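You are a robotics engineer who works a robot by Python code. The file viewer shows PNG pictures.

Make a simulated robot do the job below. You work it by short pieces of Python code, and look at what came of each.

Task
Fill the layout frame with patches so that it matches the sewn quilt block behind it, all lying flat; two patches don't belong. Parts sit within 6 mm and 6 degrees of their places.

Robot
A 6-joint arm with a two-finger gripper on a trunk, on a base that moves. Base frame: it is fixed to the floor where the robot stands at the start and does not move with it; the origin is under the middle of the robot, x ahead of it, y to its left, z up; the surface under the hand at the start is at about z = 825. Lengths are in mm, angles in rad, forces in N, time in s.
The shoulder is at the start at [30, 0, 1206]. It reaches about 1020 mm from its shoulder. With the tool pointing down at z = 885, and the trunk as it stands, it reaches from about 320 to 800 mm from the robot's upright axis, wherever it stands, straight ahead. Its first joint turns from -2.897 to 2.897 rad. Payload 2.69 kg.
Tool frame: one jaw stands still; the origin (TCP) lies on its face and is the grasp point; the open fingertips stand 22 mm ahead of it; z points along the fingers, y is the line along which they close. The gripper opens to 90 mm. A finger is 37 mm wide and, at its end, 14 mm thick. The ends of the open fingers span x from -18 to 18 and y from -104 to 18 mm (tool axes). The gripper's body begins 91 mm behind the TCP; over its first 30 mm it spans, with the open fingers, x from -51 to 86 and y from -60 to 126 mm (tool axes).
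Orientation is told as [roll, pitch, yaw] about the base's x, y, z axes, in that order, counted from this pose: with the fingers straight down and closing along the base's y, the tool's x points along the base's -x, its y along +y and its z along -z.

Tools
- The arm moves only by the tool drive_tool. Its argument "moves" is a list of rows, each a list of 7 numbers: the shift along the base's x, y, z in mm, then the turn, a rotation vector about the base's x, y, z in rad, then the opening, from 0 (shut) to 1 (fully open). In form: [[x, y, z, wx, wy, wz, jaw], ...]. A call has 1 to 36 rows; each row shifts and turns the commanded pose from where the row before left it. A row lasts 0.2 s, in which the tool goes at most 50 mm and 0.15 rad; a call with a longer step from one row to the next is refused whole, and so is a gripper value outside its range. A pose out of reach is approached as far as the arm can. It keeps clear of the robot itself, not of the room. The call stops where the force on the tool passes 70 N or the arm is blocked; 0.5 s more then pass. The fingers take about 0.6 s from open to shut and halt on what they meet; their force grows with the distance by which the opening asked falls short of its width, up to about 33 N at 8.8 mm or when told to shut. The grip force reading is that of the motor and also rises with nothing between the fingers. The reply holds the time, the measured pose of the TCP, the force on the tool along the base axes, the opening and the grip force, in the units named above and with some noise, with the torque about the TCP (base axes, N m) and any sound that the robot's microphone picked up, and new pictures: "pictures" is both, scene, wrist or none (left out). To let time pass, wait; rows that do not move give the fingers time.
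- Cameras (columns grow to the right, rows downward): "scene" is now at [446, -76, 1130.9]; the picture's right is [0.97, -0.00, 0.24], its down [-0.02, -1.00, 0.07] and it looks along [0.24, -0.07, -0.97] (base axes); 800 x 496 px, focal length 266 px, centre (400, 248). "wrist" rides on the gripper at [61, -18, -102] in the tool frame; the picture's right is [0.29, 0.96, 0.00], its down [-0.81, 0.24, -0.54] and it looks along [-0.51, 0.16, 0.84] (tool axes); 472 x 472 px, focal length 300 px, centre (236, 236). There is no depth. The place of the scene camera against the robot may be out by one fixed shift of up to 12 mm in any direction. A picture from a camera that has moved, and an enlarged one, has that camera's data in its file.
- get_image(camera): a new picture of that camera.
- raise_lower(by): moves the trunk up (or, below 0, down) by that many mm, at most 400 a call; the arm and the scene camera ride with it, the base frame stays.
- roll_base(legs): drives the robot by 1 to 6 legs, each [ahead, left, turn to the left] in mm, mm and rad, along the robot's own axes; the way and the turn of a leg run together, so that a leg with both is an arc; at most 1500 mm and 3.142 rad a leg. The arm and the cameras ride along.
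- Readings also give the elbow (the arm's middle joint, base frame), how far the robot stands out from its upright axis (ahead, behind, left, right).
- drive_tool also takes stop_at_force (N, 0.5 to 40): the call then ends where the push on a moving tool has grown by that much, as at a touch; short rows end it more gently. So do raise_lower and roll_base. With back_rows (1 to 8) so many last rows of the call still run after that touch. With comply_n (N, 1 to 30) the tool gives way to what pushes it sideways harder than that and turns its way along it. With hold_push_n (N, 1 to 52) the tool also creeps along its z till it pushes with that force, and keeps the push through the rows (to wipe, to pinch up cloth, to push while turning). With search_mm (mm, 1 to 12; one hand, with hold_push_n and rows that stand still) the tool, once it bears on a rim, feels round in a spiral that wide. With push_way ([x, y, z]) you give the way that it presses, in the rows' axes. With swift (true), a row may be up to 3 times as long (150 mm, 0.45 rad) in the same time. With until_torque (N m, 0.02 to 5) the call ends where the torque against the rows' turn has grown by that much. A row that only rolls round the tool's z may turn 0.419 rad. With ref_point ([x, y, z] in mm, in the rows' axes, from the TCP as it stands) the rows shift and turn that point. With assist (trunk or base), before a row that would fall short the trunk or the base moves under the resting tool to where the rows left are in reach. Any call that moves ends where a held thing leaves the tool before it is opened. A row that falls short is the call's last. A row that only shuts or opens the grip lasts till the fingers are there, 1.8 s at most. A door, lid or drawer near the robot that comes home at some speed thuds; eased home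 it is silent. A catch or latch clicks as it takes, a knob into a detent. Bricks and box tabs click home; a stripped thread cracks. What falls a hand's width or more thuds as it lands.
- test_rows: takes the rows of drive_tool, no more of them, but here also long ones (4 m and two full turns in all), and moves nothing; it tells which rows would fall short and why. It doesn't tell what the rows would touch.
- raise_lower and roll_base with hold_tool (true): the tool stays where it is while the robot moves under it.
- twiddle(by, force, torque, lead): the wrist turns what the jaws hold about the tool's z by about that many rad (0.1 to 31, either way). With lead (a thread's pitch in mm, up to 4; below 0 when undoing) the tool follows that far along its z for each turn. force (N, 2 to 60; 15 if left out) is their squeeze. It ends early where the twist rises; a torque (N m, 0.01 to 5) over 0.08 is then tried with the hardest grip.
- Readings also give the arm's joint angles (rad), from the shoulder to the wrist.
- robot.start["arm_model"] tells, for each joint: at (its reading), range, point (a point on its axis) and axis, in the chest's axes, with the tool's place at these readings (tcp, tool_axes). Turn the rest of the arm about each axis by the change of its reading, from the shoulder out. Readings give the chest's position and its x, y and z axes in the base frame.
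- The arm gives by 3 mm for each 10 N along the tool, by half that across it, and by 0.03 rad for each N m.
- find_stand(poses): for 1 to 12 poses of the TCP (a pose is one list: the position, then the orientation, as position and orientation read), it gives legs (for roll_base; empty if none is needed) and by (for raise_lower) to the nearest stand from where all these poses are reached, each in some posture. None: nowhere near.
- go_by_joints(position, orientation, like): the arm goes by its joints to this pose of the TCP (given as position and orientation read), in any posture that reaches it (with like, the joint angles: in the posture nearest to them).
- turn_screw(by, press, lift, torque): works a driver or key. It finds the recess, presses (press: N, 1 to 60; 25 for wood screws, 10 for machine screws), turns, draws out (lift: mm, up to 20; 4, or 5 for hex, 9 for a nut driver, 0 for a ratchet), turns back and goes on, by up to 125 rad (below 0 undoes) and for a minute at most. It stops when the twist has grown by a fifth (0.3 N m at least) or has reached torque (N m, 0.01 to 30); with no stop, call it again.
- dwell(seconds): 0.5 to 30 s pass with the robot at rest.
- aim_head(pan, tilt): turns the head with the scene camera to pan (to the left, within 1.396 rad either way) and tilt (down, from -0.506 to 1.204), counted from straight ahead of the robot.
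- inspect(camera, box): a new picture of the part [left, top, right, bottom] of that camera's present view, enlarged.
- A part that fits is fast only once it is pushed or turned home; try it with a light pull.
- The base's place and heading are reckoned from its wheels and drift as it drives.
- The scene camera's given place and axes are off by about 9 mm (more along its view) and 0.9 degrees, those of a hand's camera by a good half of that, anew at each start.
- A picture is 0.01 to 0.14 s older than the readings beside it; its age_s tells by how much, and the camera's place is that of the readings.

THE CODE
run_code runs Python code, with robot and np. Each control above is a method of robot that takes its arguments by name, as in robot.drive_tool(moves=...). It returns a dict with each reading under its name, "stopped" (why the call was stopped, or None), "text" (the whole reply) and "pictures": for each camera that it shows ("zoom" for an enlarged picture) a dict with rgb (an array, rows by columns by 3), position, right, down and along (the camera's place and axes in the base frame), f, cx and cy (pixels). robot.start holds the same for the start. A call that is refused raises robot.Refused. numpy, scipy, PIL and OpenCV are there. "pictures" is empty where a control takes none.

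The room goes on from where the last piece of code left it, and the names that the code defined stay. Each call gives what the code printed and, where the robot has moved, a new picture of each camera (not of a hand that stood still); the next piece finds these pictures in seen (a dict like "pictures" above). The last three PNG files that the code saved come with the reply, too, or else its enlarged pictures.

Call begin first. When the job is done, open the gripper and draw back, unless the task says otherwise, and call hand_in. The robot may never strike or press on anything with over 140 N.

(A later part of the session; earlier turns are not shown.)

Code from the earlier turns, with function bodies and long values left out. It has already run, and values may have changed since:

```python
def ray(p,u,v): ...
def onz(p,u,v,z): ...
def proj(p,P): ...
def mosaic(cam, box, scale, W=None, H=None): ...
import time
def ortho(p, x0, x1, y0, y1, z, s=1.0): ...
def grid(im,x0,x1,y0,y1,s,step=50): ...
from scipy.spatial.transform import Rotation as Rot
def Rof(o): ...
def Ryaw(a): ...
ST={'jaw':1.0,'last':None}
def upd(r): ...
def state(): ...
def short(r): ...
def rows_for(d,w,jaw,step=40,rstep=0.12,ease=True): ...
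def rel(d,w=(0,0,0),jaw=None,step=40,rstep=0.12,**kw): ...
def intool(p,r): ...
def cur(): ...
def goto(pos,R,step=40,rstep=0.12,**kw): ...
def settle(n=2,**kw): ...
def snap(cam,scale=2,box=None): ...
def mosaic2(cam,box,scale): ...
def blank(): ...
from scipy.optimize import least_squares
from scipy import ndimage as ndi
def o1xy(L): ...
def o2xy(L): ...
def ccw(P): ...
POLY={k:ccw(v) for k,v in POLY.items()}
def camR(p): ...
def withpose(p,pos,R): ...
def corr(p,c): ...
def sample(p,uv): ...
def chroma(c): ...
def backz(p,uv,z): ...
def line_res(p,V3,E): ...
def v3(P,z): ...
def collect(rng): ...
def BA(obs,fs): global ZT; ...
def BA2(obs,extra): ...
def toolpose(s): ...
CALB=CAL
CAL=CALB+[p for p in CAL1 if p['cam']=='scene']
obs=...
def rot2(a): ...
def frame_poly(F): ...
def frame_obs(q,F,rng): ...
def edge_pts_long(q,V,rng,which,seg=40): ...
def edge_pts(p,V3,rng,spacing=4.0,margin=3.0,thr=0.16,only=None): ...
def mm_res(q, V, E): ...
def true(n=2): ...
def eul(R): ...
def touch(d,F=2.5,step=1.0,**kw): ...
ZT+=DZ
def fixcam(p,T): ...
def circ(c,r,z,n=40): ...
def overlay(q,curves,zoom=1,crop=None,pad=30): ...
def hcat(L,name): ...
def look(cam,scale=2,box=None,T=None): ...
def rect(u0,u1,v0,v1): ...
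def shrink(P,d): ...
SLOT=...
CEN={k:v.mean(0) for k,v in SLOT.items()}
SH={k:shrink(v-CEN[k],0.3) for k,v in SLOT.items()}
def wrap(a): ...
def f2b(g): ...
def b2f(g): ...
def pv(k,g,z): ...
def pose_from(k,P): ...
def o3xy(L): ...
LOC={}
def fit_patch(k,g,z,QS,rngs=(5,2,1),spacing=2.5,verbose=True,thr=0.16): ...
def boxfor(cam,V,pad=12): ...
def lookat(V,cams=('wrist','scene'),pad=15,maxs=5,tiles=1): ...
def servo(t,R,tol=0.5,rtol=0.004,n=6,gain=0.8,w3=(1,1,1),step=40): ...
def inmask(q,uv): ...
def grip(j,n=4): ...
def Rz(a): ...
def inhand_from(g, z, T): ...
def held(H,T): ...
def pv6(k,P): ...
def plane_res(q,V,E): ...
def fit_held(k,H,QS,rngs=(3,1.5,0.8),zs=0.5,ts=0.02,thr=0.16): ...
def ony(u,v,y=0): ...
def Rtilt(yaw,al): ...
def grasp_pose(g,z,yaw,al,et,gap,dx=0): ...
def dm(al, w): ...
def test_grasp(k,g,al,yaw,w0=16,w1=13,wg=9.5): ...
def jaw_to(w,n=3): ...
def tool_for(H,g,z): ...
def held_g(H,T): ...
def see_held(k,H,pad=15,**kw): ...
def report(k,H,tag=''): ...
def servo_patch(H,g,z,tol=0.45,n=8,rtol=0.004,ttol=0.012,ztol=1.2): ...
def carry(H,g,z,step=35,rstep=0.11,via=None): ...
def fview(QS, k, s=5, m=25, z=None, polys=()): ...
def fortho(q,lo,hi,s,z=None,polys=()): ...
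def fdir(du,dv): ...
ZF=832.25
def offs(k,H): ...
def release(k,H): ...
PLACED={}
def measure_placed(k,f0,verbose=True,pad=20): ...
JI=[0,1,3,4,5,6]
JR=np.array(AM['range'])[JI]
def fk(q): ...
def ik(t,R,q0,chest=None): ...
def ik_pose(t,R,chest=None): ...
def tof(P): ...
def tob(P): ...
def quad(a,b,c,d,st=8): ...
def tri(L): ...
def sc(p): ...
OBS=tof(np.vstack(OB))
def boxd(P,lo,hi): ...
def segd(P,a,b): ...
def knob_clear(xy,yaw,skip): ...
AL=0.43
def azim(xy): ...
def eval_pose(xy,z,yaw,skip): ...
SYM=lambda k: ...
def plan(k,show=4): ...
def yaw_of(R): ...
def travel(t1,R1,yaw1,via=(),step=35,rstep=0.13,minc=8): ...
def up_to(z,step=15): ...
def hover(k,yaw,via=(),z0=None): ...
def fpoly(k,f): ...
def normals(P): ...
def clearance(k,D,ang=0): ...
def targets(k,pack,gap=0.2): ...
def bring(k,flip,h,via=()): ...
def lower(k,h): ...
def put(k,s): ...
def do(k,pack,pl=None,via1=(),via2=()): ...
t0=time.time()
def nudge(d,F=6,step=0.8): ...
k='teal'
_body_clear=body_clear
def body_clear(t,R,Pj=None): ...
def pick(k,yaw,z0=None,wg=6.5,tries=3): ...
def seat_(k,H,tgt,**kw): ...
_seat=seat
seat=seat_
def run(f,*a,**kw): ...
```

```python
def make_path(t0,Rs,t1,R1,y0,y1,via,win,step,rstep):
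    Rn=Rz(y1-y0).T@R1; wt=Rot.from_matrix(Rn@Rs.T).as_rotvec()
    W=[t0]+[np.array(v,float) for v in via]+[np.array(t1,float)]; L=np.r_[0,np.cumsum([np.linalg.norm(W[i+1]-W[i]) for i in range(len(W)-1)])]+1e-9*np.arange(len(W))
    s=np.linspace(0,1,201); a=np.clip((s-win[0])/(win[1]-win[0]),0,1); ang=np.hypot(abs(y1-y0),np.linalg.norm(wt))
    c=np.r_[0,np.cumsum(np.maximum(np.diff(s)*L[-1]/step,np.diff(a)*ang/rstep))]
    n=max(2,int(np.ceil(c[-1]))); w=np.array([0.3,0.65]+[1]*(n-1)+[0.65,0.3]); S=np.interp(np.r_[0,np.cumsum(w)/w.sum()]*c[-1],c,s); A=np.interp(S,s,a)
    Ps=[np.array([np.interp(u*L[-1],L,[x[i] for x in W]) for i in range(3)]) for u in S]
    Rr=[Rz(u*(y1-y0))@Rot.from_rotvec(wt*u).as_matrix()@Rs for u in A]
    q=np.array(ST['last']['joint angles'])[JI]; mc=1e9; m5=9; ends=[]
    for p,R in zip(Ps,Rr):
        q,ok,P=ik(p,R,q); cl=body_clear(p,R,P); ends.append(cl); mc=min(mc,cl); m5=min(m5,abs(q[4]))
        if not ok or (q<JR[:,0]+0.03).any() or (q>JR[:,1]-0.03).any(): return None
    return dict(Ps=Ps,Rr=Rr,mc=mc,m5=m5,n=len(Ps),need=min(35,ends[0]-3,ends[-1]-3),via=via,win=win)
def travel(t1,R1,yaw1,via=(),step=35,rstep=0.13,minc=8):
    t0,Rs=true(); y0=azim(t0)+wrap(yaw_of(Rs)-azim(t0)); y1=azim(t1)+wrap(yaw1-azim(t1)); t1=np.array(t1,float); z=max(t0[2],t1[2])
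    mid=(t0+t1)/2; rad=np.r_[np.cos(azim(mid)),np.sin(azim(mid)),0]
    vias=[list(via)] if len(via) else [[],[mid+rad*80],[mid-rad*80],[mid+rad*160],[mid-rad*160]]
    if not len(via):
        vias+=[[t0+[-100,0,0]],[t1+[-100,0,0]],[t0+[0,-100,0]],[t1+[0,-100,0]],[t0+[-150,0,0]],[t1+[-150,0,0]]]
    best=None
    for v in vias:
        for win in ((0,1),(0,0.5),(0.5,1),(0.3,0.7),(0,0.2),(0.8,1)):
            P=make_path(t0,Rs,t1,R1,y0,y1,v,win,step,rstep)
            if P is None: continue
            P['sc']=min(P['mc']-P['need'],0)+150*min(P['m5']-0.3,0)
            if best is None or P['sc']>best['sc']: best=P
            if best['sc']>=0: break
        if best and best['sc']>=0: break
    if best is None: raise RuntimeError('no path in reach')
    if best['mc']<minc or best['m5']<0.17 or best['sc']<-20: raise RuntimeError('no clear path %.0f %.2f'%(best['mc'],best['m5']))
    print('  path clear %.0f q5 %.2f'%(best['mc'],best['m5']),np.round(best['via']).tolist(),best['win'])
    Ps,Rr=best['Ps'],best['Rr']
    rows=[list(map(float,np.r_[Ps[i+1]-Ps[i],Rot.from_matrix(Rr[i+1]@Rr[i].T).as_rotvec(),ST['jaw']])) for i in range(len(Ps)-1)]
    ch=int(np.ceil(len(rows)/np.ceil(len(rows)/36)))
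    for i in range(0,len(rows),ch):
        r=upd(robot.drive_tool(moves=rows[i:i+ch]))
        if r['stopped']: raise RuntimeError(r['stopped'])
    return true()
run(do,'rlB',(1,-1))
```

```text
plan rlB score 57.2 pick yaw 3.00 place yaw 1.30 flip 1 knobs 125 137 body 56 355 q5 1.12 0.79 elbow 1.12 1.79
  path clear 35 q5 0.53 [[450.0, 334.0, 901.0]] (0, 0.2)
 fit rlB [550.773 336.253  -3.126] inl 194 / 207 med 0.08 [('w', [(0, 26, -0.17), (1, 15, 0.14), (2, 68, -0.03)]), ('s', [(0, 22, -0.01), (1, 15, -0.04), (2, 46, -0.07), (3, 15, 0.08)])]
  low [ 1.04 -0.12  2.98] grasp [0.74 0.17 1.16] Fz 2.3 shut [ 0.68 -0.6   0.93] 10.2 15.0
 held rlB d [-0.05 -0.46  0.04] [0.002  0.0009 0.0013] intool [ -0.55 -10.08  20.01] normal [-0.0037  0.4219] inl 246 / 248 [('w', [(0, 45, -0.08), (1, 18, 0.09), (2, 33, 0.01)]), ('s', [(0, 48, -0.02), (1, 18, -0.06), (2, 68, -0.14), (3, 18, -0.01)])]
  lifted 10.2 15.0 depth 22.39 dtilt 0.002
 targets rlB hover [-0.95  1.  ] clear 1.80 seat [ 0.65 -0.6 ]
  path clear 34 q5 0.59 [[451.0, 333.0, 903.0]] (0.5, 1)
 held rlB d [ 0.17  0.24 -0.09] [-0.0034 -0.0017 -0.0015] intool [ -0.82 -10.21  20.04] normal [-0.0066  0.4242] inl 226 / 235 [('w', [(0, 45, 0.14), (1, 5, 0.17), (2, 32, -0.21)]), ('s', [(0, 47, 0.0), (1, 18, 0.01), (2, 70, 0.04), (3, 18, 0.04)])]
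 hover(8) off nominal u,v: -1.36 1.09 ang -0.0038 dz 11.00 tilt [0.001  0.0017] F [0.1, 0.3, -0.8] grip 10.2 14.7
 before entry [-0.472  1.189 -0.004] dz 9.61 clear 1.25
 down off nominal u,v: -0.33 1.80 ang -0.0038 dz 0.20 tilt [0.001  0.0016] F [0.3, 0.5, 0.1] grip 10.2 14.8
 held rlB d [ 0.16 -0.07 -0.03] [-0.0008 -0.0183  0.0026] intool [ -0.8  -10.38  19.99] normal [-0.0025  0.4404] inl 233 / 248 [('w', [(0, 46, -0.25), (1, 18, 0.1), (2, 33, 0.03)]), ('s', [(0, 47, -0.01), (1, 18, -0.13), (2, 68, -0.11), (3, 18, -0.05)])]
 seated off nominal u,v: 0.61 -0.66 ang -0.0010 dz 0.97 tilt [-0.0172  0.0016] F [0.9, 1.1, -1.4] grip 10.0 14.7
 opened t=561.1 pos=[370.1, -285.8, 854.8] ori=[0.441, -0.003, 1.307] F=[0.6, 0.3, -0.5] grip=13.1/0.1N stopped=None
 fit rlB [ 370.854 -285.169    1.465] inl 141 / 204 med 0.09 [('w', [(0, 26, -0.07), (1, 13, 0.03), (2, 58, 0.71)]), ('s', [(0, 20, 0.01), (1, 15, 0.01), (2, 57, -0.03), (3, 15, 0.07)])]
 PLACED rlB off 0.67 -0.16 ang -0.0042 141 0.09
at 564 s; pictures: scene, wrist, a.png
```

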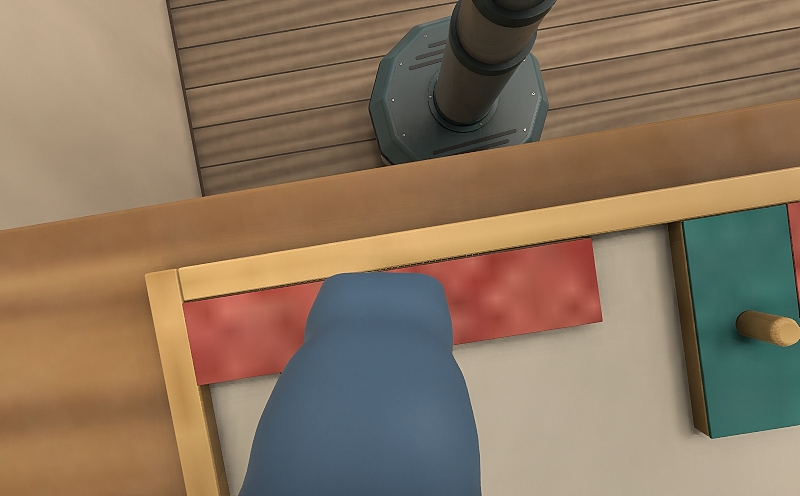

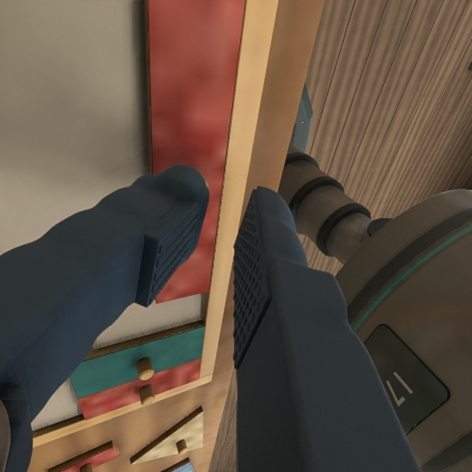

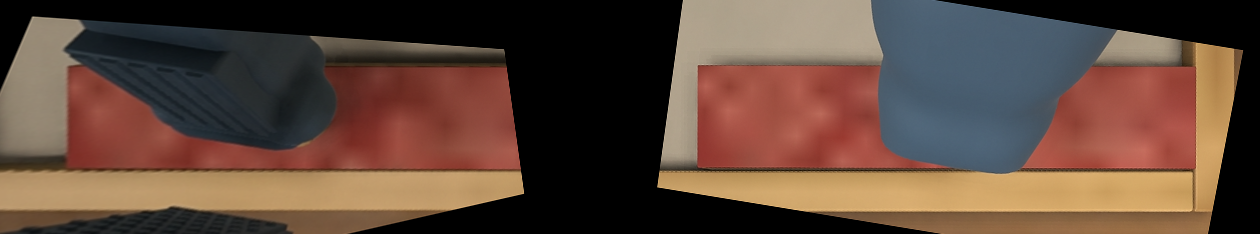

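```python
def do(k,pack,s=None,pl=None,via1=(),via2=(),name='a.png'):
    pl=pl or plan(k,1)
    if pl is None: raise RuntimeError('no plan')
    yp,yq,flip=pl; ST['pl']=pl
    hover(k,yp,via1); pick(k,yp); finish(k,pack,flip,s,via2,name); return True
def finish(k,pack,flip,s=None,via2=(),name='a.png'):
    h,s0=targets(k,pack); s=s0 if s is None else np.array(s); ST['hs']=(h,s)
    bring(k,flip,h,via2); lower(k,h); QS=put(k,s); hcat(fview(QS,k,s=min(3,600/(np.ptp(SLOT[k],axis=0).max()+50))),name); return True
run(do,'rsA',(1,-1),(0.7,-1.0)) and run(do,'yA',(1,-1),(1.1,-1.0),name='b.png')
```

```text
plan rsA score 59.8 pick yaw 0.43 place yaw 0.29 flip 0 knobs 68 62 body 74 314 q5 0.65 0.99 elbow 1.85 1.46
  path clear 89 q5 0.71 [] (0, 1)
 fit rsA [502.561  38.183  -1.542] inl 44 / 46 med 0.03 [('w', [(0, 11, 0.02), (1, 11, -0.18), (3, 14, -0.01)]), ('s', [(0, 3, -0.07), (3, 7, -0.2)])]
  low [-0.38 -0.54  4.16] grasp [-0.32 -0.27  1.31] Fz 2.6 shut [0.03 0.08 0.94] 10.5 15.0
 held rsA d [-0.61 -0.05  0.02] [ 0.004  -0.0017 -0.0145] intool [  0.41 -10.21  19.99] normal [0.0099 0.4123] inl 46 / 47 [('w', [(0, 14, 0.03), (1, 9, -0.0), (3, 12, 0.01)]), ('s', [(0, 7, -0.07), (3, 5, -0.03)])]
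  lifted 10.5 15.6 depth 22.41 dtilt -0.003
 targets rsA hover [-0.95  0.8 ] clear 1.80 seat [ 0.65 -0.8 ]
  path clear 71 q5 0.72 [] (0, 1)
 held rsA d [-0.72  0.02  0.04] [-0.0023 -0.0008 -0.0018] intool [ 1.08 -9.97 20.06] normal [0.0099 0.4145] inl 34 / 40 [('w', [(0, 10, 0.01), (1, 9, -0.0), (3, 13, 0.0)]), ('s', [(0, 3, -0.77), (3, 5, -0.01)])]
 hover(2) off nominal u,v: -0.64 1.14 ang -0.0019 dz 11.13 tilt [-0.0026 -0.0031] F [-0.5, 0.3, -0.2] grip 9.8 15.0
 before entry [-0.835  0.223 -0.002] dz 9.03 clear 1.27
 down off nominal u,v: -2.03 1.10 ang -0.0019 dz 1.83 tilt [-0.0026 -0.0031] F [0.1, -1.1, -0.2] grip 9.8 15.7
 held rsA d [0.61 0.37 0.16] [0.     0.0043 0.0009] intool [ 0.39 -9.76 19.97] normal [0.0058 0.4133] inl 39 / 52 [('w', [(0, 14, 0.7), (1, 9, -0.0), (2, 1, -0.04), (3, 12, 0.01)]), ('s', [(0, 10, -0.14), (3, 6, -0.03)])]
 seated off nominal u,v: 0.66 -0.19 ang -0.0011 dz 1.17 tilt [ 0.0014 -0.0039] F [1.2, 1.9, 0.7] grip 9.8 15.1
 opened t=609.9 pos=[414.7, -369.5, 856.0] ori=[0.423, 0.007, 0.314] F=[-0.8, 1.0, 0.2] grip=13.3/0.0N stopped=None
 fit rsA [ 414.924 -370.074   -1.675] inl 55 / 55 med 0.13 [('w', [(0, 11, 0.05), (1, 12, -0.16), (3, 14, -0.0)]), ('s', [(0, 6, -0.18), (3, 12, -0.17)])]
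 PLACED rsA off 0.64 0.33 ang -0.0022 55 0.13
 plan yA score 53.5 pick yaw -0.36 place yaw 1.85 flip 0 knobs 60 11 body 51 297 q5 0.55 0.81 elbow 1.66 1.66
  path clear 76 q5 0.59 [] (0, 1)
 fit yA [622.214  -9.901   2.398] inl 82 / 83 med 0.09 [('w', [(0, 17, 0.15), (1, 24, 0.03), (2, 14, 0.03), (3, 2, -0.01)]), ('s', [(0, 17, -0.08), (1, 8, -0.11), (3, 1, -0.06)])]
  low [-0.21 -0.44  3.88] grasp [-0.02 -0.59  1.12] Fz 2.5 shut [ 0.17 -0.27  1.35] 9.7 14.5
 held yA d [-0.08  0.17 -0.29] [-0.0791  0.0228  0.012 ] intool [ 1.000e-02 -1.063e+01  2.057e+01] normal [0.0049 0.4903] inl 68 / 74 [('w', [(1, 29, -0.02), (2, 6, -0.0), (3, 7, 0.02)]), ('s', [(0, 20, -0.0), (1, 8, -0.01), (3, 4, -0.04)])]
  lifted 9.6 13.9 depth 23.14 dtilt 0.073
  retry
 opened t=641.3 pos=[622.3, -7.5, 851.0] ori=[0.428, 0.0, -0.356] F=[0.4, 0.6, 1.3] grip=12.2/0.0N stopped=None
  path clear 76 q5 0.60 [] (0, 1)
 fit yA [622.146  -8.705   2.414] inl 77 / 78 med 0.08 [('w', [(0, 12, 0.16), (1, 24, 0.03), (2, 13, -0.0), (3, 2, 0.03)]), ('s', [(0, 16, -0.08), (1, 9, -0.05), (3, 2, -0.02)])]
  low [1.   0.64 3.65] grasp [0.3  0.35 1.2 ] Fz 3.8 shut [0.71 0.02 1.33] 10.2 14.1
 held yA d [-0.49  0.25 -0.3 ] [-0.0873  0.0399  0.0261] intool [ -0.1  -10.69  20.53] normal [-0.0078  0.5027] inl 64 / 73 [('w', [(1, 29, -0.01), (2, 6, 0.01), (3, 7, 0.05)]), ('s', [(0, 19, 0.0), (1, 8, -0.01), (3, 4, -0.09)])]
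  lifted 9.8 13.5 depth 23.13 dtilt 0.085
  retry
 opened t=667.4 pos=[624.5, -6.8, 850.4] ori=[0.432, -0.003, -0.362] F=[0.3, -0.1, 1.3] grip=12.2/0.0N stopped=None
  path clear 74 q5 0.59 [] (0, 1)
 fit yA [623.268  -7.545   2.451] inl 76 / 78 med 0.08 [('w', [(0, 12, 0.16), (1, 24, 0.04), (2, 12, 0.01), (3, 3, -0.0)]), ('s', [(0, 17, -0.07), (1, 8, -0.08), (3, 2, -0.02)])]
  low [-0.   -0.75  3.92] grasp [ 0.07 -0.12  1.49] Fz 3.1 shut [ 0.53 -0.1   0.94] 9.9 14.1
 held yA d [-0.38  0.5  -0.06] [-0.0182 -0.0023  0.006 ] intool [ -0.08 -10.12  20.11] normal [0.0122 0.4295] inl 68 / 77 [('w', [(1, 30, -0.01), (2, 7, 0.01), (3, 8, 0.0)]), ('s', [(0, 20, 0.0), (1, 8, -0.01), (3, 4, -0.02)])]
  lifted 9.9 14.2 depth 22.51 dtilt 0.015
 targets yA hover [-0.65  1.  ] clear 1.82 seat [ 0.95 -0.6 ]
  path clear 52 q5 0.60 [] (0, 1)
 held yA d [ 0.05 -0.04  0.4 ] [-0.0013 -0.0148 -0.0002] intool [-0.03 -9.98 19.73] normal [0.0077 0.4424] inl 70 / 76 [('w', [(1, 30, -0.01), (2, 5, -0.03), (3, 8, 0.02)]), ('s', [(0, 21, -0.02), (1, 7, -0.01), (3, 5, -0.05)])]
 hover(2) off nominal u,v: -0.59 0.91 ang 0.0008 dz 11.45 tilt [-0.0124 -0.0049] F [0.1, -0.5, 0.2] grip 9.9 14.2
 before entry [-0.73   0.204  0.001] dz 8.05 clear 1.00
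 down off nominal u,v: 0.17 -0.62 ang 0.0008 dz 1.35 tilt [-0.0124 -0.0049] F [0.0, -0.1, 0.2] grip 9.9 13.9
 held yA d [ 0.03  0.1  -0.45] [-0.0023  0.0147 -0.    ] intool [ -0.12 -10.22  20.11] normal [0.0087 0.429 ] inl 75 / 77 [('w', [(1, 30, -0.01), (2, 5, 0.02), (3, 8, 0.04)]), ('s', [(0, 22, 0.0), (1, 7, -0.02), (3, 5, -0.06)])]
 seated off nominal u,v: 1.28 -0.97 ang 0.0003 dz 0.51 tilt [ 0.0022 -0.003 ] F [0.5, 0.0, -0.2] grip 9.9 13.7
 opened t=712.5 pos=[417.0, -330.2, 855.8] ori=[0.446, 0.004, 1.792] F=[0.5, -0.5, -1.3] grip=13.4/0.1N stopped=None
 fit yA [ 417.736 -330.727   -1.68 ] inl 69 / 74 med 0.13 [('w', [(0, 7, 0.12), (1, 24, 0.04), (2, 16, -0.08), (3, 1, -0.04)]), ('s', [(0, 18, -0.16), (1, 7, -0.04), (3, 1, -0.21)])]
 PLACED yA off 1.21 -0.88 ang -0.0074 69 0.13
at 715 s; pictures: scene, wrist, a.png, b.png
```

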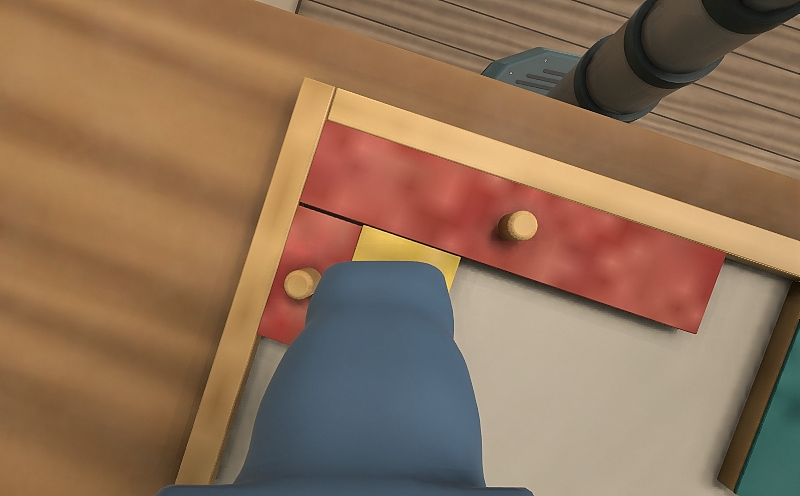

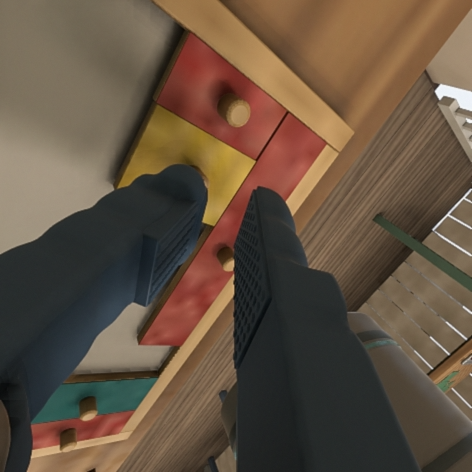

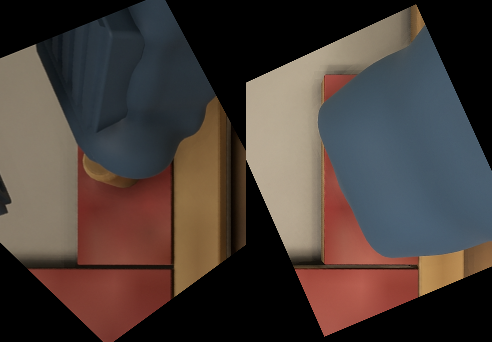

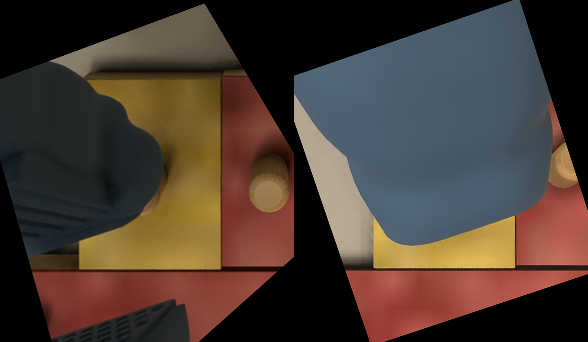

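```python
rows_=[]
for vi,kk,E in obs:
    p=CAL[vi]
    if vi>=26: continue
    q=fixcam(p,p['T']); 
    if kk not in ('yA','rsB','bB','green','rmA','teal','rlB','rmB'): continue
    key=kk; V=v3(POLY[kk],ZT); res=mm_res(q,V,E); N=normals(POLY[kk])
    for e in np.unique(E[:,0]).astype(int):
        m=E[:,0]==e
        if m.sum()<4: continue
        mid=(V[e]+V[(e+1)%4])/2; d=q['position']-mid
        rows_.append((N[e]@d[:2]/d[2],np.median(res[m]),np.linalg.norm(d),p['cam']=='wrist'))
A=np.array(rows_)
for lo,hi in ((-2,-1),(-1,-0.5),(-0.5,0),(0,0.3),(0.3,0.6),(0.6,1),(1,2)):
    for near in (0,1):
        m=(A[:,0]>=lo)&(A[:,0]<hi)&((A[:,2]<220)==near)
        if m.sum(): print(lo,hi,'near' if near else 'far',m.sum(),np.round(np.median(A[m,1]),2),np.round(A[m,1].std(),2))
true(); P=np.array([[*f2b([88-1.1,v,0])[:2],z] for v,z in ((40,ZF),(70,ZF),(70,ZF-7.2),(40,ZF-7.2))])
r=goto(ST['T'][0]+[0,0,0],ST['T'][1]); true()
P2=np.array([[*f2b([u,40-0.9,0])[:2],z] for u,z in ((150,ZF),(190,ZF),(190,ZF-7.2),(150,ZF-7.2))])
q=lookat(P2,cams=('wrist',),maxs=6,pad=10)[0]; q2=lookat(P,cams=('wrist',),maxs=6,pad=10)[0]
hcat([overlay(q,[(P2,(0,255,0))],zoom=1.5),overlay(q2,[(P,(0,255,0))],zoom=1.5)],'a.png')
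```

```text
-2 -1 far 48 0.06 0.13
-2 -1 near 1 0.09 0.0
-1 -0.5 far 22 -0.0 0.09
-1 -0.5 near 6 0.0 0.06
-0.5 0 far 22 -0.02 0.09
-0.5 0 near 17 -0.05 0.05
0 0.3 far 17 0.01 0.18
0 0.3 near 4 -0.08 0.12
0.3 0.6 far 19 -0.02 0.14
0.3 0.6 near 8 0.03 0.07
0.6 1 far 29 0.05 0.21
0.6 1 near 3 -0.02 0.19
1 2 far 29 0.24 0.45
at 717 s; pictures: scene, wrist, a.png
```

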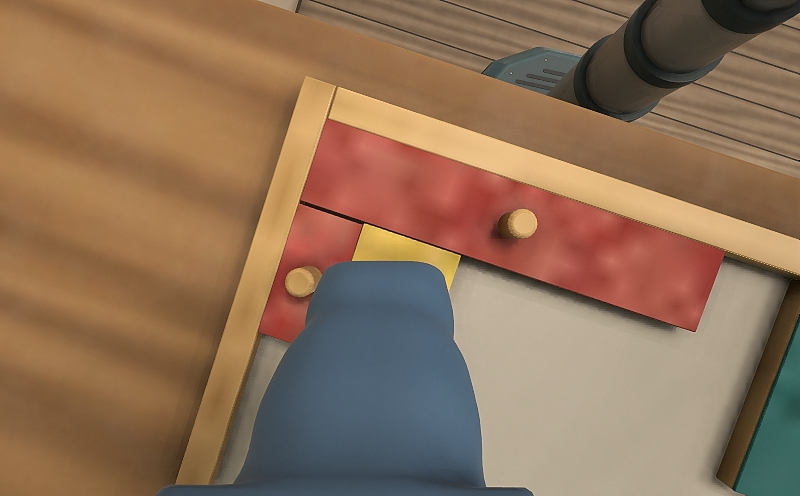

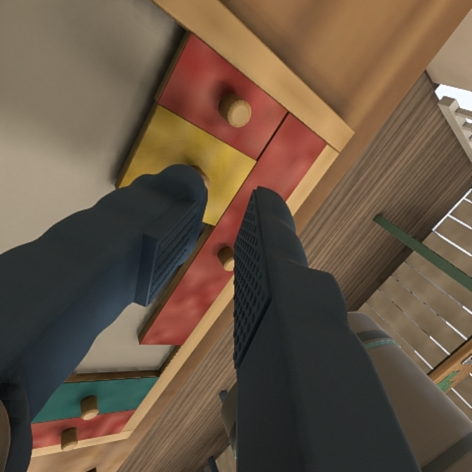

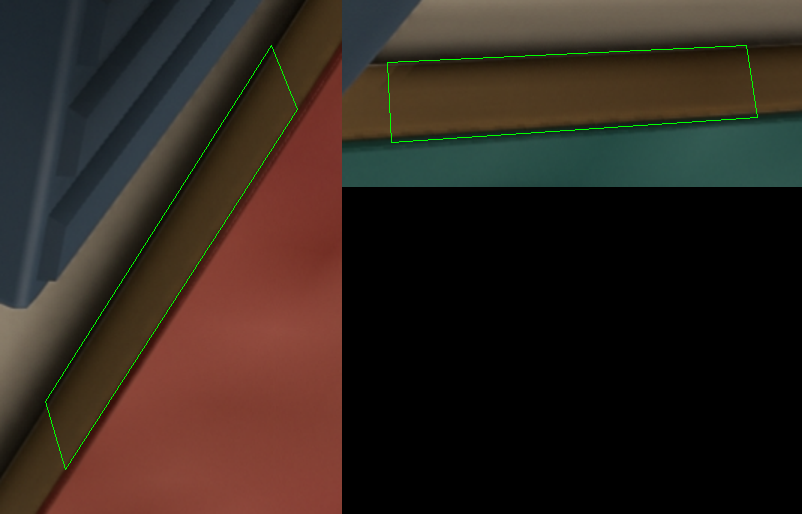

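```python
edge_pts_chroma=edge_pts
def edge_pts(p,V3,rng,spacing=4.0,margin=3.0,thr=0.16,only=None):
    if rng>2.5 or only is not None: return edge_pts_chroma(p,V3,rng,spacing,margin,thr,only)
    out=[]; n=len(V3); nz=np.cross(V3[1]-V3[0],V3[2]-V3[1]); nz/=np.linalg.norm(nz)
    for i in range(n):
        A,B=V3[i],V3[(i+1)%n]; L=np.linalg.norm(B-A); t=(B-A)/L; nn=np.cross(t,nz)
        P=A+np.arange(margin,L-margin+1e-6,spacing)[:,None]*t; P=P[(P-p['position'])@p['along']>25]
        if not len(P): continue
        uv=proj(p,P); H,W=p['rgb'].shape[:2]; P=P[(uv[:,0]>0)&(uv[:,0]<W)&(uv[:,1]>0)&(uv[:,1]<H)]
        if not len(P): continue
        ut=proj(p,P+t)-proj(p,P); ut/=np.linalg.norm(ut,axis=1)[:,None]; un=proj(p,P+nn)-proj(p,P)
        pxmm=np.abs(un[:,0]*ut[:,1]-un[:,1]*ut[:,0]).mean()
        ds=min(0.3/pxmm,0.2); pad=2.5/pxmm; s=np.arange(-rng-pad,rng+pad,ds); Q=P[:,None,:]+s[None,:,None]*nn; c=0; ok=True
        for dt in (-0.8,-0.4,0,0.4,0.8):
            c_,ok_=sample(p,proj(p,Q+dt*t)); c=c+c_/5; ok=ok&ok_
        k=int(round(pad/ds))-1; G=np.linalg.norm(ndi.gaussian_filter1d(c,0.7/pxmm/ds,axis=1,order=1),axis=2)/(ds*pxmm)
        for j in range(len(P)):
            if not ok[j].all(): continue
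            g=G[j]; lev=np.linalg.norm(c[j,0]); th=max(0.035*lev,3.0,0.4*g[k:-k].max())
            pk=[m for m in range(k,len(g)-k) if g[m]>=g[m-1] and g[m]>g[m+1] and g[m]>th]
            if not pk: continue
            m=pk[0]; se=s[m]+ds*0.5*(g[m-1]-g[m+1])/(g[m-1]-2*g[m]+g[m+1]-1e-9)
            uv=proj(p,P[j]+se*nn); out.append((i,uv[0],uv[1]))
    return np.array(out).reshape(-1,3)
ks=['yA','rsB','bB','green','rmA','teal','btA']; G0={kk:pose_from(kk,POLY[kk])[0] for kk in ks}; ob2=[]
for p in CALB:
    q=fixcam(p,p['T']); q['gw']=90
    for kk in ks:
        V=pv(kk,G0[kk],ZT); d=V.mean(0)-q['position']
        if -d[2]/np.linalg.norm(d)<0.55 or d@q['along']<50 or np.linalg.norm(d)>300: continue
        E=edge_pts(q,V,1.2,spacing=3)
        if len(E): E=E[~inmask(q,E[:,1:3])]
        if len(E)>5: ob2.append((q,kk,E))
def f(x): return np.concatenate([mm_res(q,pv(kk,G0[kk]+x[2+3*ks.index(kk):5+3*ks.index(kk)],ZT+x[0]),E)-x[1] for q,kk,E in ob2]+[0.01*x])
s=least_squares(f,np.zeros(2+3*len(ks)),loss='cauchy',f_scale=0.12); print('dz, grow',s.x[:2],len(s.fun),np.median(np.abs(s.fun)))
for kk in ('yA','rsA','rlB'): QS=measure_placed(kk,PLACED[kk])
blank()
```

```text
dz, grow [ 0.15627741 -0.11072107] 1606 0.0644689428153984
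 fit yA [ 417.553 -330.399   -1.671] inl 61 / 84 med 0.04 [('w', [(0, 18, 0.01), (1, 24, -0.01), (2, 15, -0.28), (3, 1, -0.15)]), ('s', [(0, 18, -0.38), (1, 7, 0.05), (3, 1, -0.27)])]
 PLACED yA off 0.91 -1.10 ang 0.0018 61 0.04
 fit rsA [ 414.488 -370.032   -1.678] inl 78 / 106 med 0.21 [('w', [(0, 11, -0.01), (1, 24, -0.21), (2, 11, -0.29), (3, 24, -0.15)]), ('s', [(0, 11, -0.36), (1, 19, -0.08), (3, 6, -0.31)])]
 PLACED rsA off 0.64 -0.11 ang -0.0053 78 0.21
 fit rlB [ 370.116 -284.674    1.469] inl 200 / 330 med 0.18 [('w', [(0, 75, -0.42), (1, 15, -0.12), (2, 45, -0.0), (3, 15, -0.08)]), ('s', [(0, 75, 0.05), (1, 15, -0.18), (2, 75, 0.3), (3, 15, -0.12)])]
 PLACED rlB off 0.25 -0.94 ang 0.0000 200 0.18
at 717 s; pictures: x.png
```

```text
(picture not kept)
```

```python
SHC=SH; SH={k:shrink(v-CEN[k],0.42) for k,v in SLOT.items()}; ZT+=0.15; ZF=832.3; AL=0.35
def fpoly(k,f): return np.array(f[:2])+SHC[k]@rot2(f[2]).T
def pick(k,yaw,z0=None,wg=6.5,tries=3):
    z0=ZT if z0 is None else z0; hd=Ryaw(yaw)[:,1]; xd=Ryaw(yaw)[:,0]
    for attempt in range(tries):
        g=f2b(LOC[k]); tg,R=grasp_pose(g,z0,yaw,AL,0.4,0.5); D=lambda t:np.round([(t-tg)@xd,(t-tg)@hd,(t-tg)[2]],2)
        o=servo(tg+[0,0,17]-hd*0.6,R,n=6,tol=0.6,rtol=0.008,w3=(1,1,0.4))
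        if np.abs(o[2][:2]).max()>1.3: raise RuntimeError('not lined up')
        r=nudge(tg+[0,0,3.5]-hd*0.4-o[0],F=5,step=1.5); t,Rt=true(); log='  low %s'%D(t)
        if t[2]-tg[2]>7: raise RuntimeError('stopped high '+short(r))
        jaw_to(12.6,3)
        for i in range(6):
            t,Rt=true(3); e=tg-t; Fz=ST['last']['ft_force'][2]
            if e[2]>-0.4 or (Fz>1.5 and e[2]>-1.3) or Fz>5: break
            r=nudge(e*[0.5,0.5,0.9],F=6,step=0.6)
        log+=' grasp %s Fz %.1f'%(D(t),ST['last']['ft_force'][2])
        good=t[2]-tg[2]<1.6
        if good:
            jaw_to(9.4,4); jaw_to(wg-0.2,4); t,Rt=true(); r=ST['last']; log+=' shut %s %s %s Fz %s'%(D(t),r['grip_width'],r['grasp_force'],r['ft_force'][2])
            gg=g.copy(); gg[:2]+=hd[:2]*((t-tg)@hd+1.2); H=inhand_from(gg,z0,ST['T']); n0=H[1][1,2]
            good=r['grasp_force']>6 and r['grip_width']>9.3
        print(log)
        if good:
            r=rel([0,0,3.5],step=2); true(5)
            good=ST['last']['grasp_force']>6
        if good:
            H=see_held(k,H,pad=20,rngs=(4,2,1.2,0.8),zs=0.4,ts=0.05); dep=-(H[0]@H[1][:,2])
            print('  lifted',ST['last']['grip_width'],ST['last']['grasp_force'],'depth %.2f dtilt %.3f'%(dep,H[1][1,2]-n0))
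            good=dep<22.3 and H[1][1,2]-n0<0.03 and abs(H[1][0,2])<0.04
            if good: ST['H']=H; ST['held']=k; LOC.pop(k,None); return H
            nudge([0,0,-2.5],F=4)
        print('  retry'); release(k,None); hover(k,yaw,z0=z0)
    raise RuntimeError('no good grip')
run(do,'bA',(-1,1),(-0.7,0.7))
```

```text
plan bA score 59.6 pick yaw 2.12 place yaw 1.93 flip 0 knobs 112 102 body 50 146 q5 0.74 1.09 elbow 1.78 1.17
  path clear 33 q5 0.53 [[335.0, -35.0, 901.0]] (0, 1)
 fit bA [414.601 247.612  -1.493] inl 119 / 119 med 0.05 [('w', [(0, 29, 0.05), (1, 18, -0.01), (2, 20, -0.05)]), ('s', [(0, 30, -0.1), (1, 18, -0.0), (3, 4, -0.07)])]
  low [ 0.7  -0.85  2.36] grasp [-0.03 -0.43 -0.04] Fz 2.6 shut [ 0.21 -0.57  0.02] 10.9 15.8 Fz 1.0
 held bA d [ 0.05 -0.28  0.22] [-0.0011 -0.0072 -0.0023] intool [ 1.000e-02 -9.340e+00  1.879e+01] normal [-0.0014  0.3515] inl 135 / 138 [('w', [(0, 25, 0.04), (1, 22, -0.04), (2, 17, -0.05), (3, 4, 0.0)]), ('s', [(0, 33, -0.04), (1, 22, -0.02), (2, 2, 0.01), (3, 13, -0.1)])]
  lifted 10.9 14.9 depth 20.88 dtilt 0.005
 targets bA hover [ 1.   -0.95] clear 1.80 seat [-0.6   0.65]
  path clear 34 q5 0.56 [[361.0, 38.0, 901.0]] (0, 1)
 held bA d [ 0.04 -0.01 -0.11] [ 0.0002 -0.0038 -0.0013] intool [ 0.03 -9.41 18.88] normal [-0.0026  0.3549] inl 124 / 139 [('w', [(0, 25, 0.01), (1, 22, 0.21), (2, 17, -0.14), (3, 4, 0.02)]), ('s', [(0, 33, -0.26), (1, 22, -0.08), (2, 2, 0.03), (3, 14, -0.06)])]
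 hover(2) off nominal u,v: 1.18 -0.65 ang -0.0007 dz 11.62 tilt [-0.0054  0.0026] F [0.2, -0.4, -0.6] grip 10.9 15.2
 before entry [ 0.789 -0.792 -0.001] dz 8.22 clear 1.61
 down off nominal u,v: 0.76 -0.50 ang -0.0006 dz 1.02 tilt [-0.0054  0.0027] F [0.5, -0.3, 0.0] grip 10.9 15.7
 held bA d [-0.06  0.02 -0.02] [0.0003 0.003  0.0007] intool [-0.02 -9.37 18.92] normal [-0.0012  0.3524] inl 138 / 139 [('w', [(0, 25, 0.01), (1, 22, -0.03), (2, 17, -0.05), (3, 4, 0.04)]), ('s', [(0, 33, -0.05), (1, 22, -0.01), (2, 2, -0.02), (3, 14, -0.15)])]
 seated off nominal u,v: -0.38 0.61 ang 0.0003 dz 1.15 tilt [-0.001   0.0024] F [-2.0, -0.1, 0.5] grip 10.9 15.0
 opened t=764.2 pos=[631.4, -135.2, 854.7] ori=[0.356, -0.003, 1.943] F=[-0.3, 0.1, -0.4] grip=12.3/0.1N stopped=None
 fit bA [ 632.355 -133.626   -1.674] inl 117 / 119 med 0.05 [('w', [(0, 26, 0.03), (1, 18, -0.02), (2, 22, -0.06)]), ('s', [(0, 31, -0.08), (1, 18, 0.01), (3, 4, -0.14)])]
 PLACED bA off -0.72 0.55 ang -0.0007 117 0.05
at 767 s; pictures: scene, wrist, a.png
```

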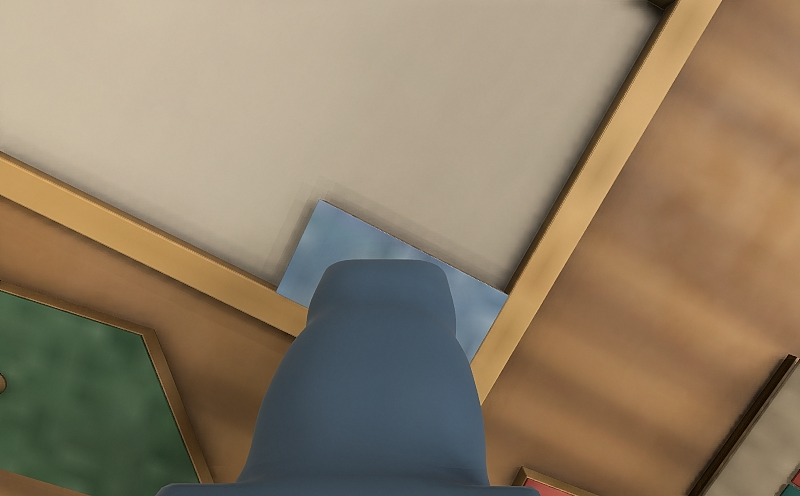

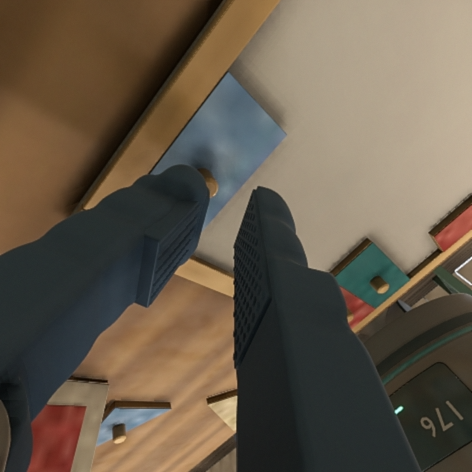

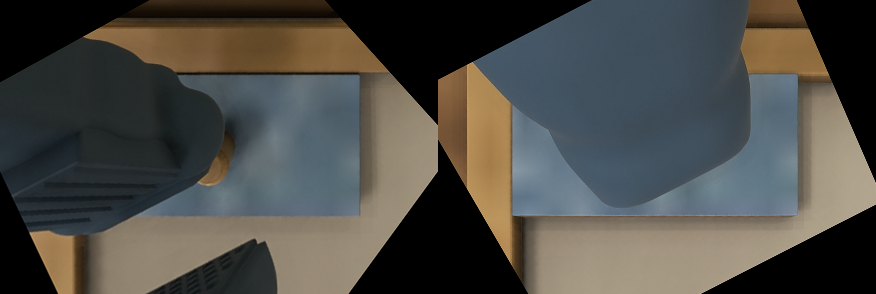

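```python
def plan(k,show=4,minb=12):
    g=f2b(LOC[k]); c=f2b([*CEN[k],0]); out=[]
    for yp in np.arange(-np.pi,np.pi,np.pi/24):
        yp=azim(g)+yp; a=eval_pose(g,ZT,yp,k)
        if not a[0] or a[1]<4 or a[2]<minb: continue
        S=SH[k]@rot2(g[2]-yp).T; N=normals(S); dist=(S*N).sum(1); m=N[:,0]<-0.05; ext=(dist[m]/-N[m,0]).min()
        for s in ((0,np.pi) if SYM(k) else (0,)):
            yq=azim(c)+wrap(yp+c[2]+s-g[2]-azim(c)); b=eval_pose(c,ZF,yq,k)
            if not b[0] or b[1]<2 or b[2]<minb: continue
            sc_=min(a[1],12)+1.5*min(b[1],14)+0.3*min(a[2],b[2],50)+25*min(a[3],b[3],0.55)-1.0*abs(yq-yp)-2*max(0,abs(a[4][5])-2)-2*max(0,abs(b[4][5])-2)-10*max(0,0.8-min(a[4][2],b[4][2]))-20*max(0,max(a[4][2],b[4][2])-2.3)+1.2*min(ext,25)
            out.append((sc_,yp,yq,s,a,b,ext))
    out.sort(key=lambda o:-o[0])
    for o in out[:show]: print(' plan',k,'score %.1f pick yaw %.2f place yaw %.2f flip %d knobs %.0f %.0f body %.0f %.0f q5 %.2f %.2f elbow %.2f %.2f ext %.0f'%(o[0],o[1],o[2],o[3]>0,o[4][1],o[5][1],o[4][2],o[5][2],o[4][3],o[5][3],o[4][4][2],o[5][4][2],o[6]))
    if not out: print(' plan',k,'none'); return None
    return out[0][1:4]
q=fixcam(CALB[24],CALB[24]['T']); 
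g=np.r_[backz(q,np.array([[2*72.,2*357]]),ZT)[0,:2],0]
grid(ortho(q,260,420,-720,-580,ZT,3),260,420,-720,-580,3,step=20).save('b.png')
run(do,'brA',(-1,1),(-1.15,0.7))
```

```text
plan brA score 88.4 pick yaw -2.64 place yaw 0.38 flip 0 knobs 51 28 body 120 194 q5 0.57 1.03 elbow 0.96 1.18 ext 27
  path clear 142 q5 0.47 [] (0, 1)
 fit brA [ 633.63  -505.22     1.595] inl 30 / 36 med 0.14 [('w', [(0, 11, 0.02), (1, 10, 0.12), (3, 12, 0.19)]), ('s', [(0, 1, -0.13), (3, 2, -0.18)])]
FAILED: patch not found where expected
at 779 s; pictures: scene, wrist, b.png, x.png
```

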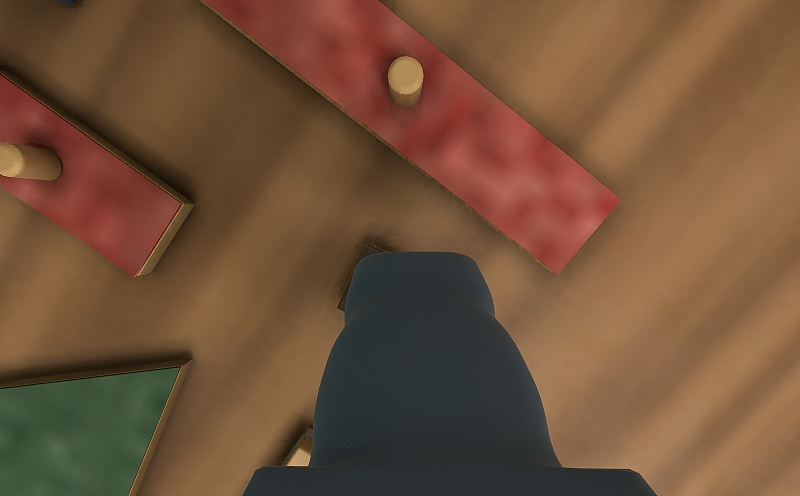

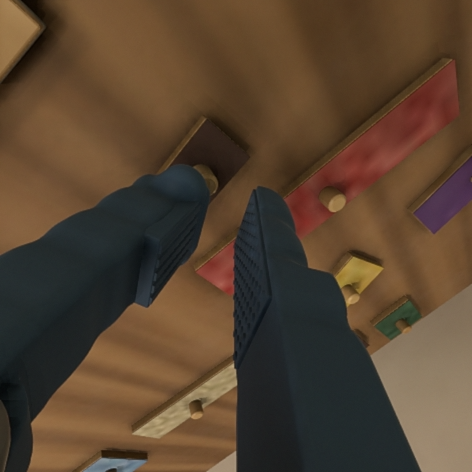

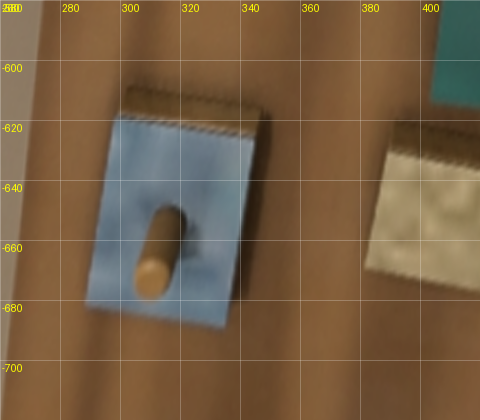

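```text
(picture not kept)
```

```python
LOC['bs']=b2f(pose_from('bs',[(298.5,-619),(344.5,-626),(335,-689),(288,-682)])[0])
_edge_pts2=edge_pts
def edge_pts(p,V3,rng,spacing=4.0,margin=3.0,thr=0.16,only=None):
    if only is None:
        per=np.linalg.norm(V3-np.roll(V3,1,0),axis=1).sum(); spacing=min(spacing,max(1.0,per/150)); margin=min(margin,1.5)
    return _edge_pts2(p,V3,rng,spacing,margin,thr,only)
run(do,'brA',(-1,1),(-1.15,0.7),ST['pl'])
```

```text
path clear 142 q5 0.61 [] (0, 1)
 fit brA [ 633.64  -505.288    1.587] inl 72 / 83 med 0.09 [('w', [(0, 27, 0.01), (1, 23, 0.26), (3, 26, 0.07)]), ('s', [(0, 2, -0.14), (3, 5, 0.03)])]
  low [ 0.16 -0.08  2.79] grasp [ 0.12 -0.39  0.08] Fz 0.9 shut [ 0.43 -0.27  0.16] 10.8 15.6 Fz 0.9
 held brA d [ 0.69  0.34 -0.02] [-0.0067  0.0078 -0.0157] intool [ 0.32 -9.47 19.16] normal [0.0105 0.3411] inl 47 / 48 [('w', [(0, 20, 0.01), (1, 11, 0.0), (2, 2, 0.02), (3, 12, -0.0)]), ('s', [(0, 1, -0.58), (3, 2, 0.02)])]
  lifted 10.8 15.3 depth 21.24 dtilt -0.002
 targets brA hover [ 0.5  -0.95] clear 1.80 seat [-1.1   0.65]
  path clear 144 q5 0.43 [] (0, 1)
 held brA d [ 0.   -0.03 -0.08] [-0.0018 -0.0024 -0.0013] intool [ 0.33 -9.53 19.23] normal [0.012  0.3435] inl 47 / 49 [('w', [(0, 20, -0.0), (1, 11, 0.0), (2, 2, 0.03), (3, 12, -0.0)]), ('s', [(0, 1, 0.03), (3, 3, 0.02)])]
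 hover(1) off nominal u,v: 0.85 -0.81 ang -0.0029 dz 11.94 tilt [-0.0013 -0.0024] F [0.3, -0.4, -0.8] grip 10.8 15.8
 before entry [ 1.828 -0.516 -0.003] dz 8.94 clear 1.32
 down off nominal u,v: 1.51 -0.46 ang -0.0030 dz 1.74 tilt [-0.0011 -0.0025] F [0.1, -0.2, -0.4] grip 10.8 15.4
 held brA d [-0.    0.2  -0.05] [ 0.0059 -0.0049  0.0032] intool [ 0.26 -9.38 19.34] normal [0.0188 0.34  ] inl 48 / 51 [('w', [(0, 20, 0.0), (1, 11, 0.01), (2, 2, -0.01), (3, 12, 0.0)]), ('s', [(0, 2, -0.01), (3, 4, 0.03)])]
 seated off nominal u,v: -1.60 0.68 ang 0.0007 dz 0.67 tilt [-0.0041 -0.0082] F [-2.9, -0.2, -0.5] grip 10.8 15.6
 opened t=822.6 pos=[625.7, -194.6, 855.3] ori=[0.355, 0.013, 0.392] F=[0.9, 0.1, -0.1] grip=12.7/0.0N stopped=None
 fit brA [ 625.519 -197.439   -1.684] inl 108 / 116 med 0.03 [('w', [(0, 27, 0.02), (1, 23, -0.12), (3, 29, 0.02)]), ('s', [(0, 13, -0.03), (3, 24, -0.26)])]
 PLACED brA off -0.55 0.25 ang -0.0108 108 0.03
at 826 s; pictures: scene, wrist, a.png
```

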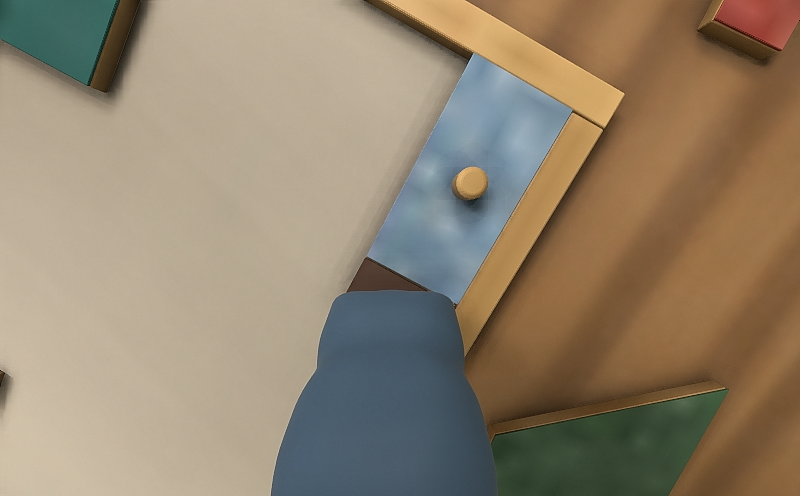

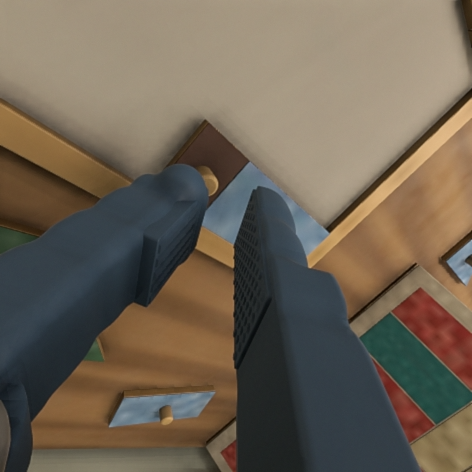

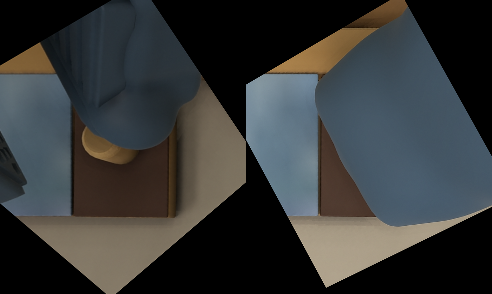

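```python
run(do,'bs',(1,1),(0.7,0.7))
plan('bB',4); plan('btA',3,minb=0)
```

```text
plan bs score 91.7 pick yaw -1.26 place yaw -1.20 flip 1 knobs 97 126 body 420 205 q5 0.91 0.55 elbow 1.00 1.37 ext 35
  path clear 190 q5 0.91 [] (0, 1)
 fit bs [ 316.688 -653.997    1.415] inl 120 / 126 med 0.07 [('w', [(0, 33, 0.05), (1, 31, 0.04), (2, 24, -0.17)]), ('s', [(0, 25, -0.28), (1, 13, -0.1)])]
  low [ 1.11 -0.39  4.36] grasp [-0.2  -0.66  0.32] Fz -0.6 shut [-0.11 -0.03  0.6 ] 11.0 15.1 Fz 0.2
 held bs d [ 0.11 -0.22  0.93] [ 0.0042  0.0198 -0.019 ] intool [-0.07 -9.28 18.69] normal [-0.0131  0.3585] inl 110 / 114 [('w', [(0, 12, -0.0), (1, 31, 0.07), (2, 13, -0.03), (3, 6, -0.02)]), ('s', [(0, 20, -0.05), (1, 31, -0.06), (2, 1, -0.77)])]
  lifted 11.0 14.9 depth 20.77 dtilt 0.016
 targets bs hover [-0.95 -0.95] clear 1.80 seat [0.65 0.65]
  path clear 209 q5 0.58 [] (0, 1)
 held bs d [ 0.02 -0.    0.01] [ 0.0002  0.0036 -0.001 ] intool [-0.08 -9.26 18.68] normal [-0.0147  0.3615] inl 111 / 114 [('w', [(0, 12, 0.02), (1, 31, 0.03), (2, 12, -0.05), (3, 6, -0.05)]), ('s', [(0, 20, -0.06), (1, 31, -0.16), (2, 1, -0.9), (3, 1, -0.04)])]
 hover(6) off nominal u,v: -0.83 -0.77 ang 0.0005 dz 11.73 tilt [ 0.004  -0.0009] F [0.1, -0.2, 0.3] grip 11.0 15.4
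 before entry [-1.228e+00 -8.020e-01  1.000e-03] dz 7.33 clear 1.63
 down off nominal u,v: -0.43 -1.64 ang 0.0004 dz 0.94 tilt [ 0.0041 -0.0008] F [0.4, 0.1, -0.9] grip 11.0 14.7
 held bs d [ 0.1   0.03 -0.35] [ 0.0056  0.0045 -0.0005] intool [-0.09 -9.29 19.05] normal [-0.0216  0.3633] inl 113 / 115 [('w', [(0, 12, 0.02), (1, 31, 0.03), (2, 12, -0.06), (3, 6, -0.12)]), ('s', [(0, 20, -0.14), (1, 31, -0.07), (2, 2, -0.38), (3, 1, -0.07)])]
 seated off nominal u,v: 0.49 0.76 ang 0.0007 dz 0.89 tilt [ 0.0089 -0.0067] F [-0.2, 0.1, -0.3] grip 11.0 15.3
 opened t=872.0 pos=[610.5, -372.1, 854.2] ori=[0.368, -0.011, -1.178] F=[0.8, 0.1, -0.2] grip=12.3/0.1N stopped=None
 fit bs [ 608.053 -373.038    1.47 ] inl 141 / 149 med 0.07 [('w', [(0, 31, 0.04), (1, 31, 0.03), (2, 27, -0.28)]), ('s', [(0, 29, -0.2), (1, 31, -0.04)])]
 PLACED bs off -0.08 0.76 ang 0.0009 141 0.07
 plan bB none
 plan btA score 75.2 pick yaw 0.24 place yaw 1.76 flip 0 knobs 123 14 body 0 130 q5 0.56 0.97 elbow 1.75 1.41 ext 27
 plan btA score 75.2 pick yaw 0.37 place yaw 1.89 flip 0 knobs 121 20 body 0 124 q5 0.61 0.95 elbow 1.72 1.43 ext 33
 plan btA score 75.2 pick yaw 0.50 place yaw 2.02 flip 0 knobs 118 25 body 0 116 q5 0.66 0.92 elbow 1.68 1.45 ext 41
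at 875 s; pictures: scene, wrist, a.png
```

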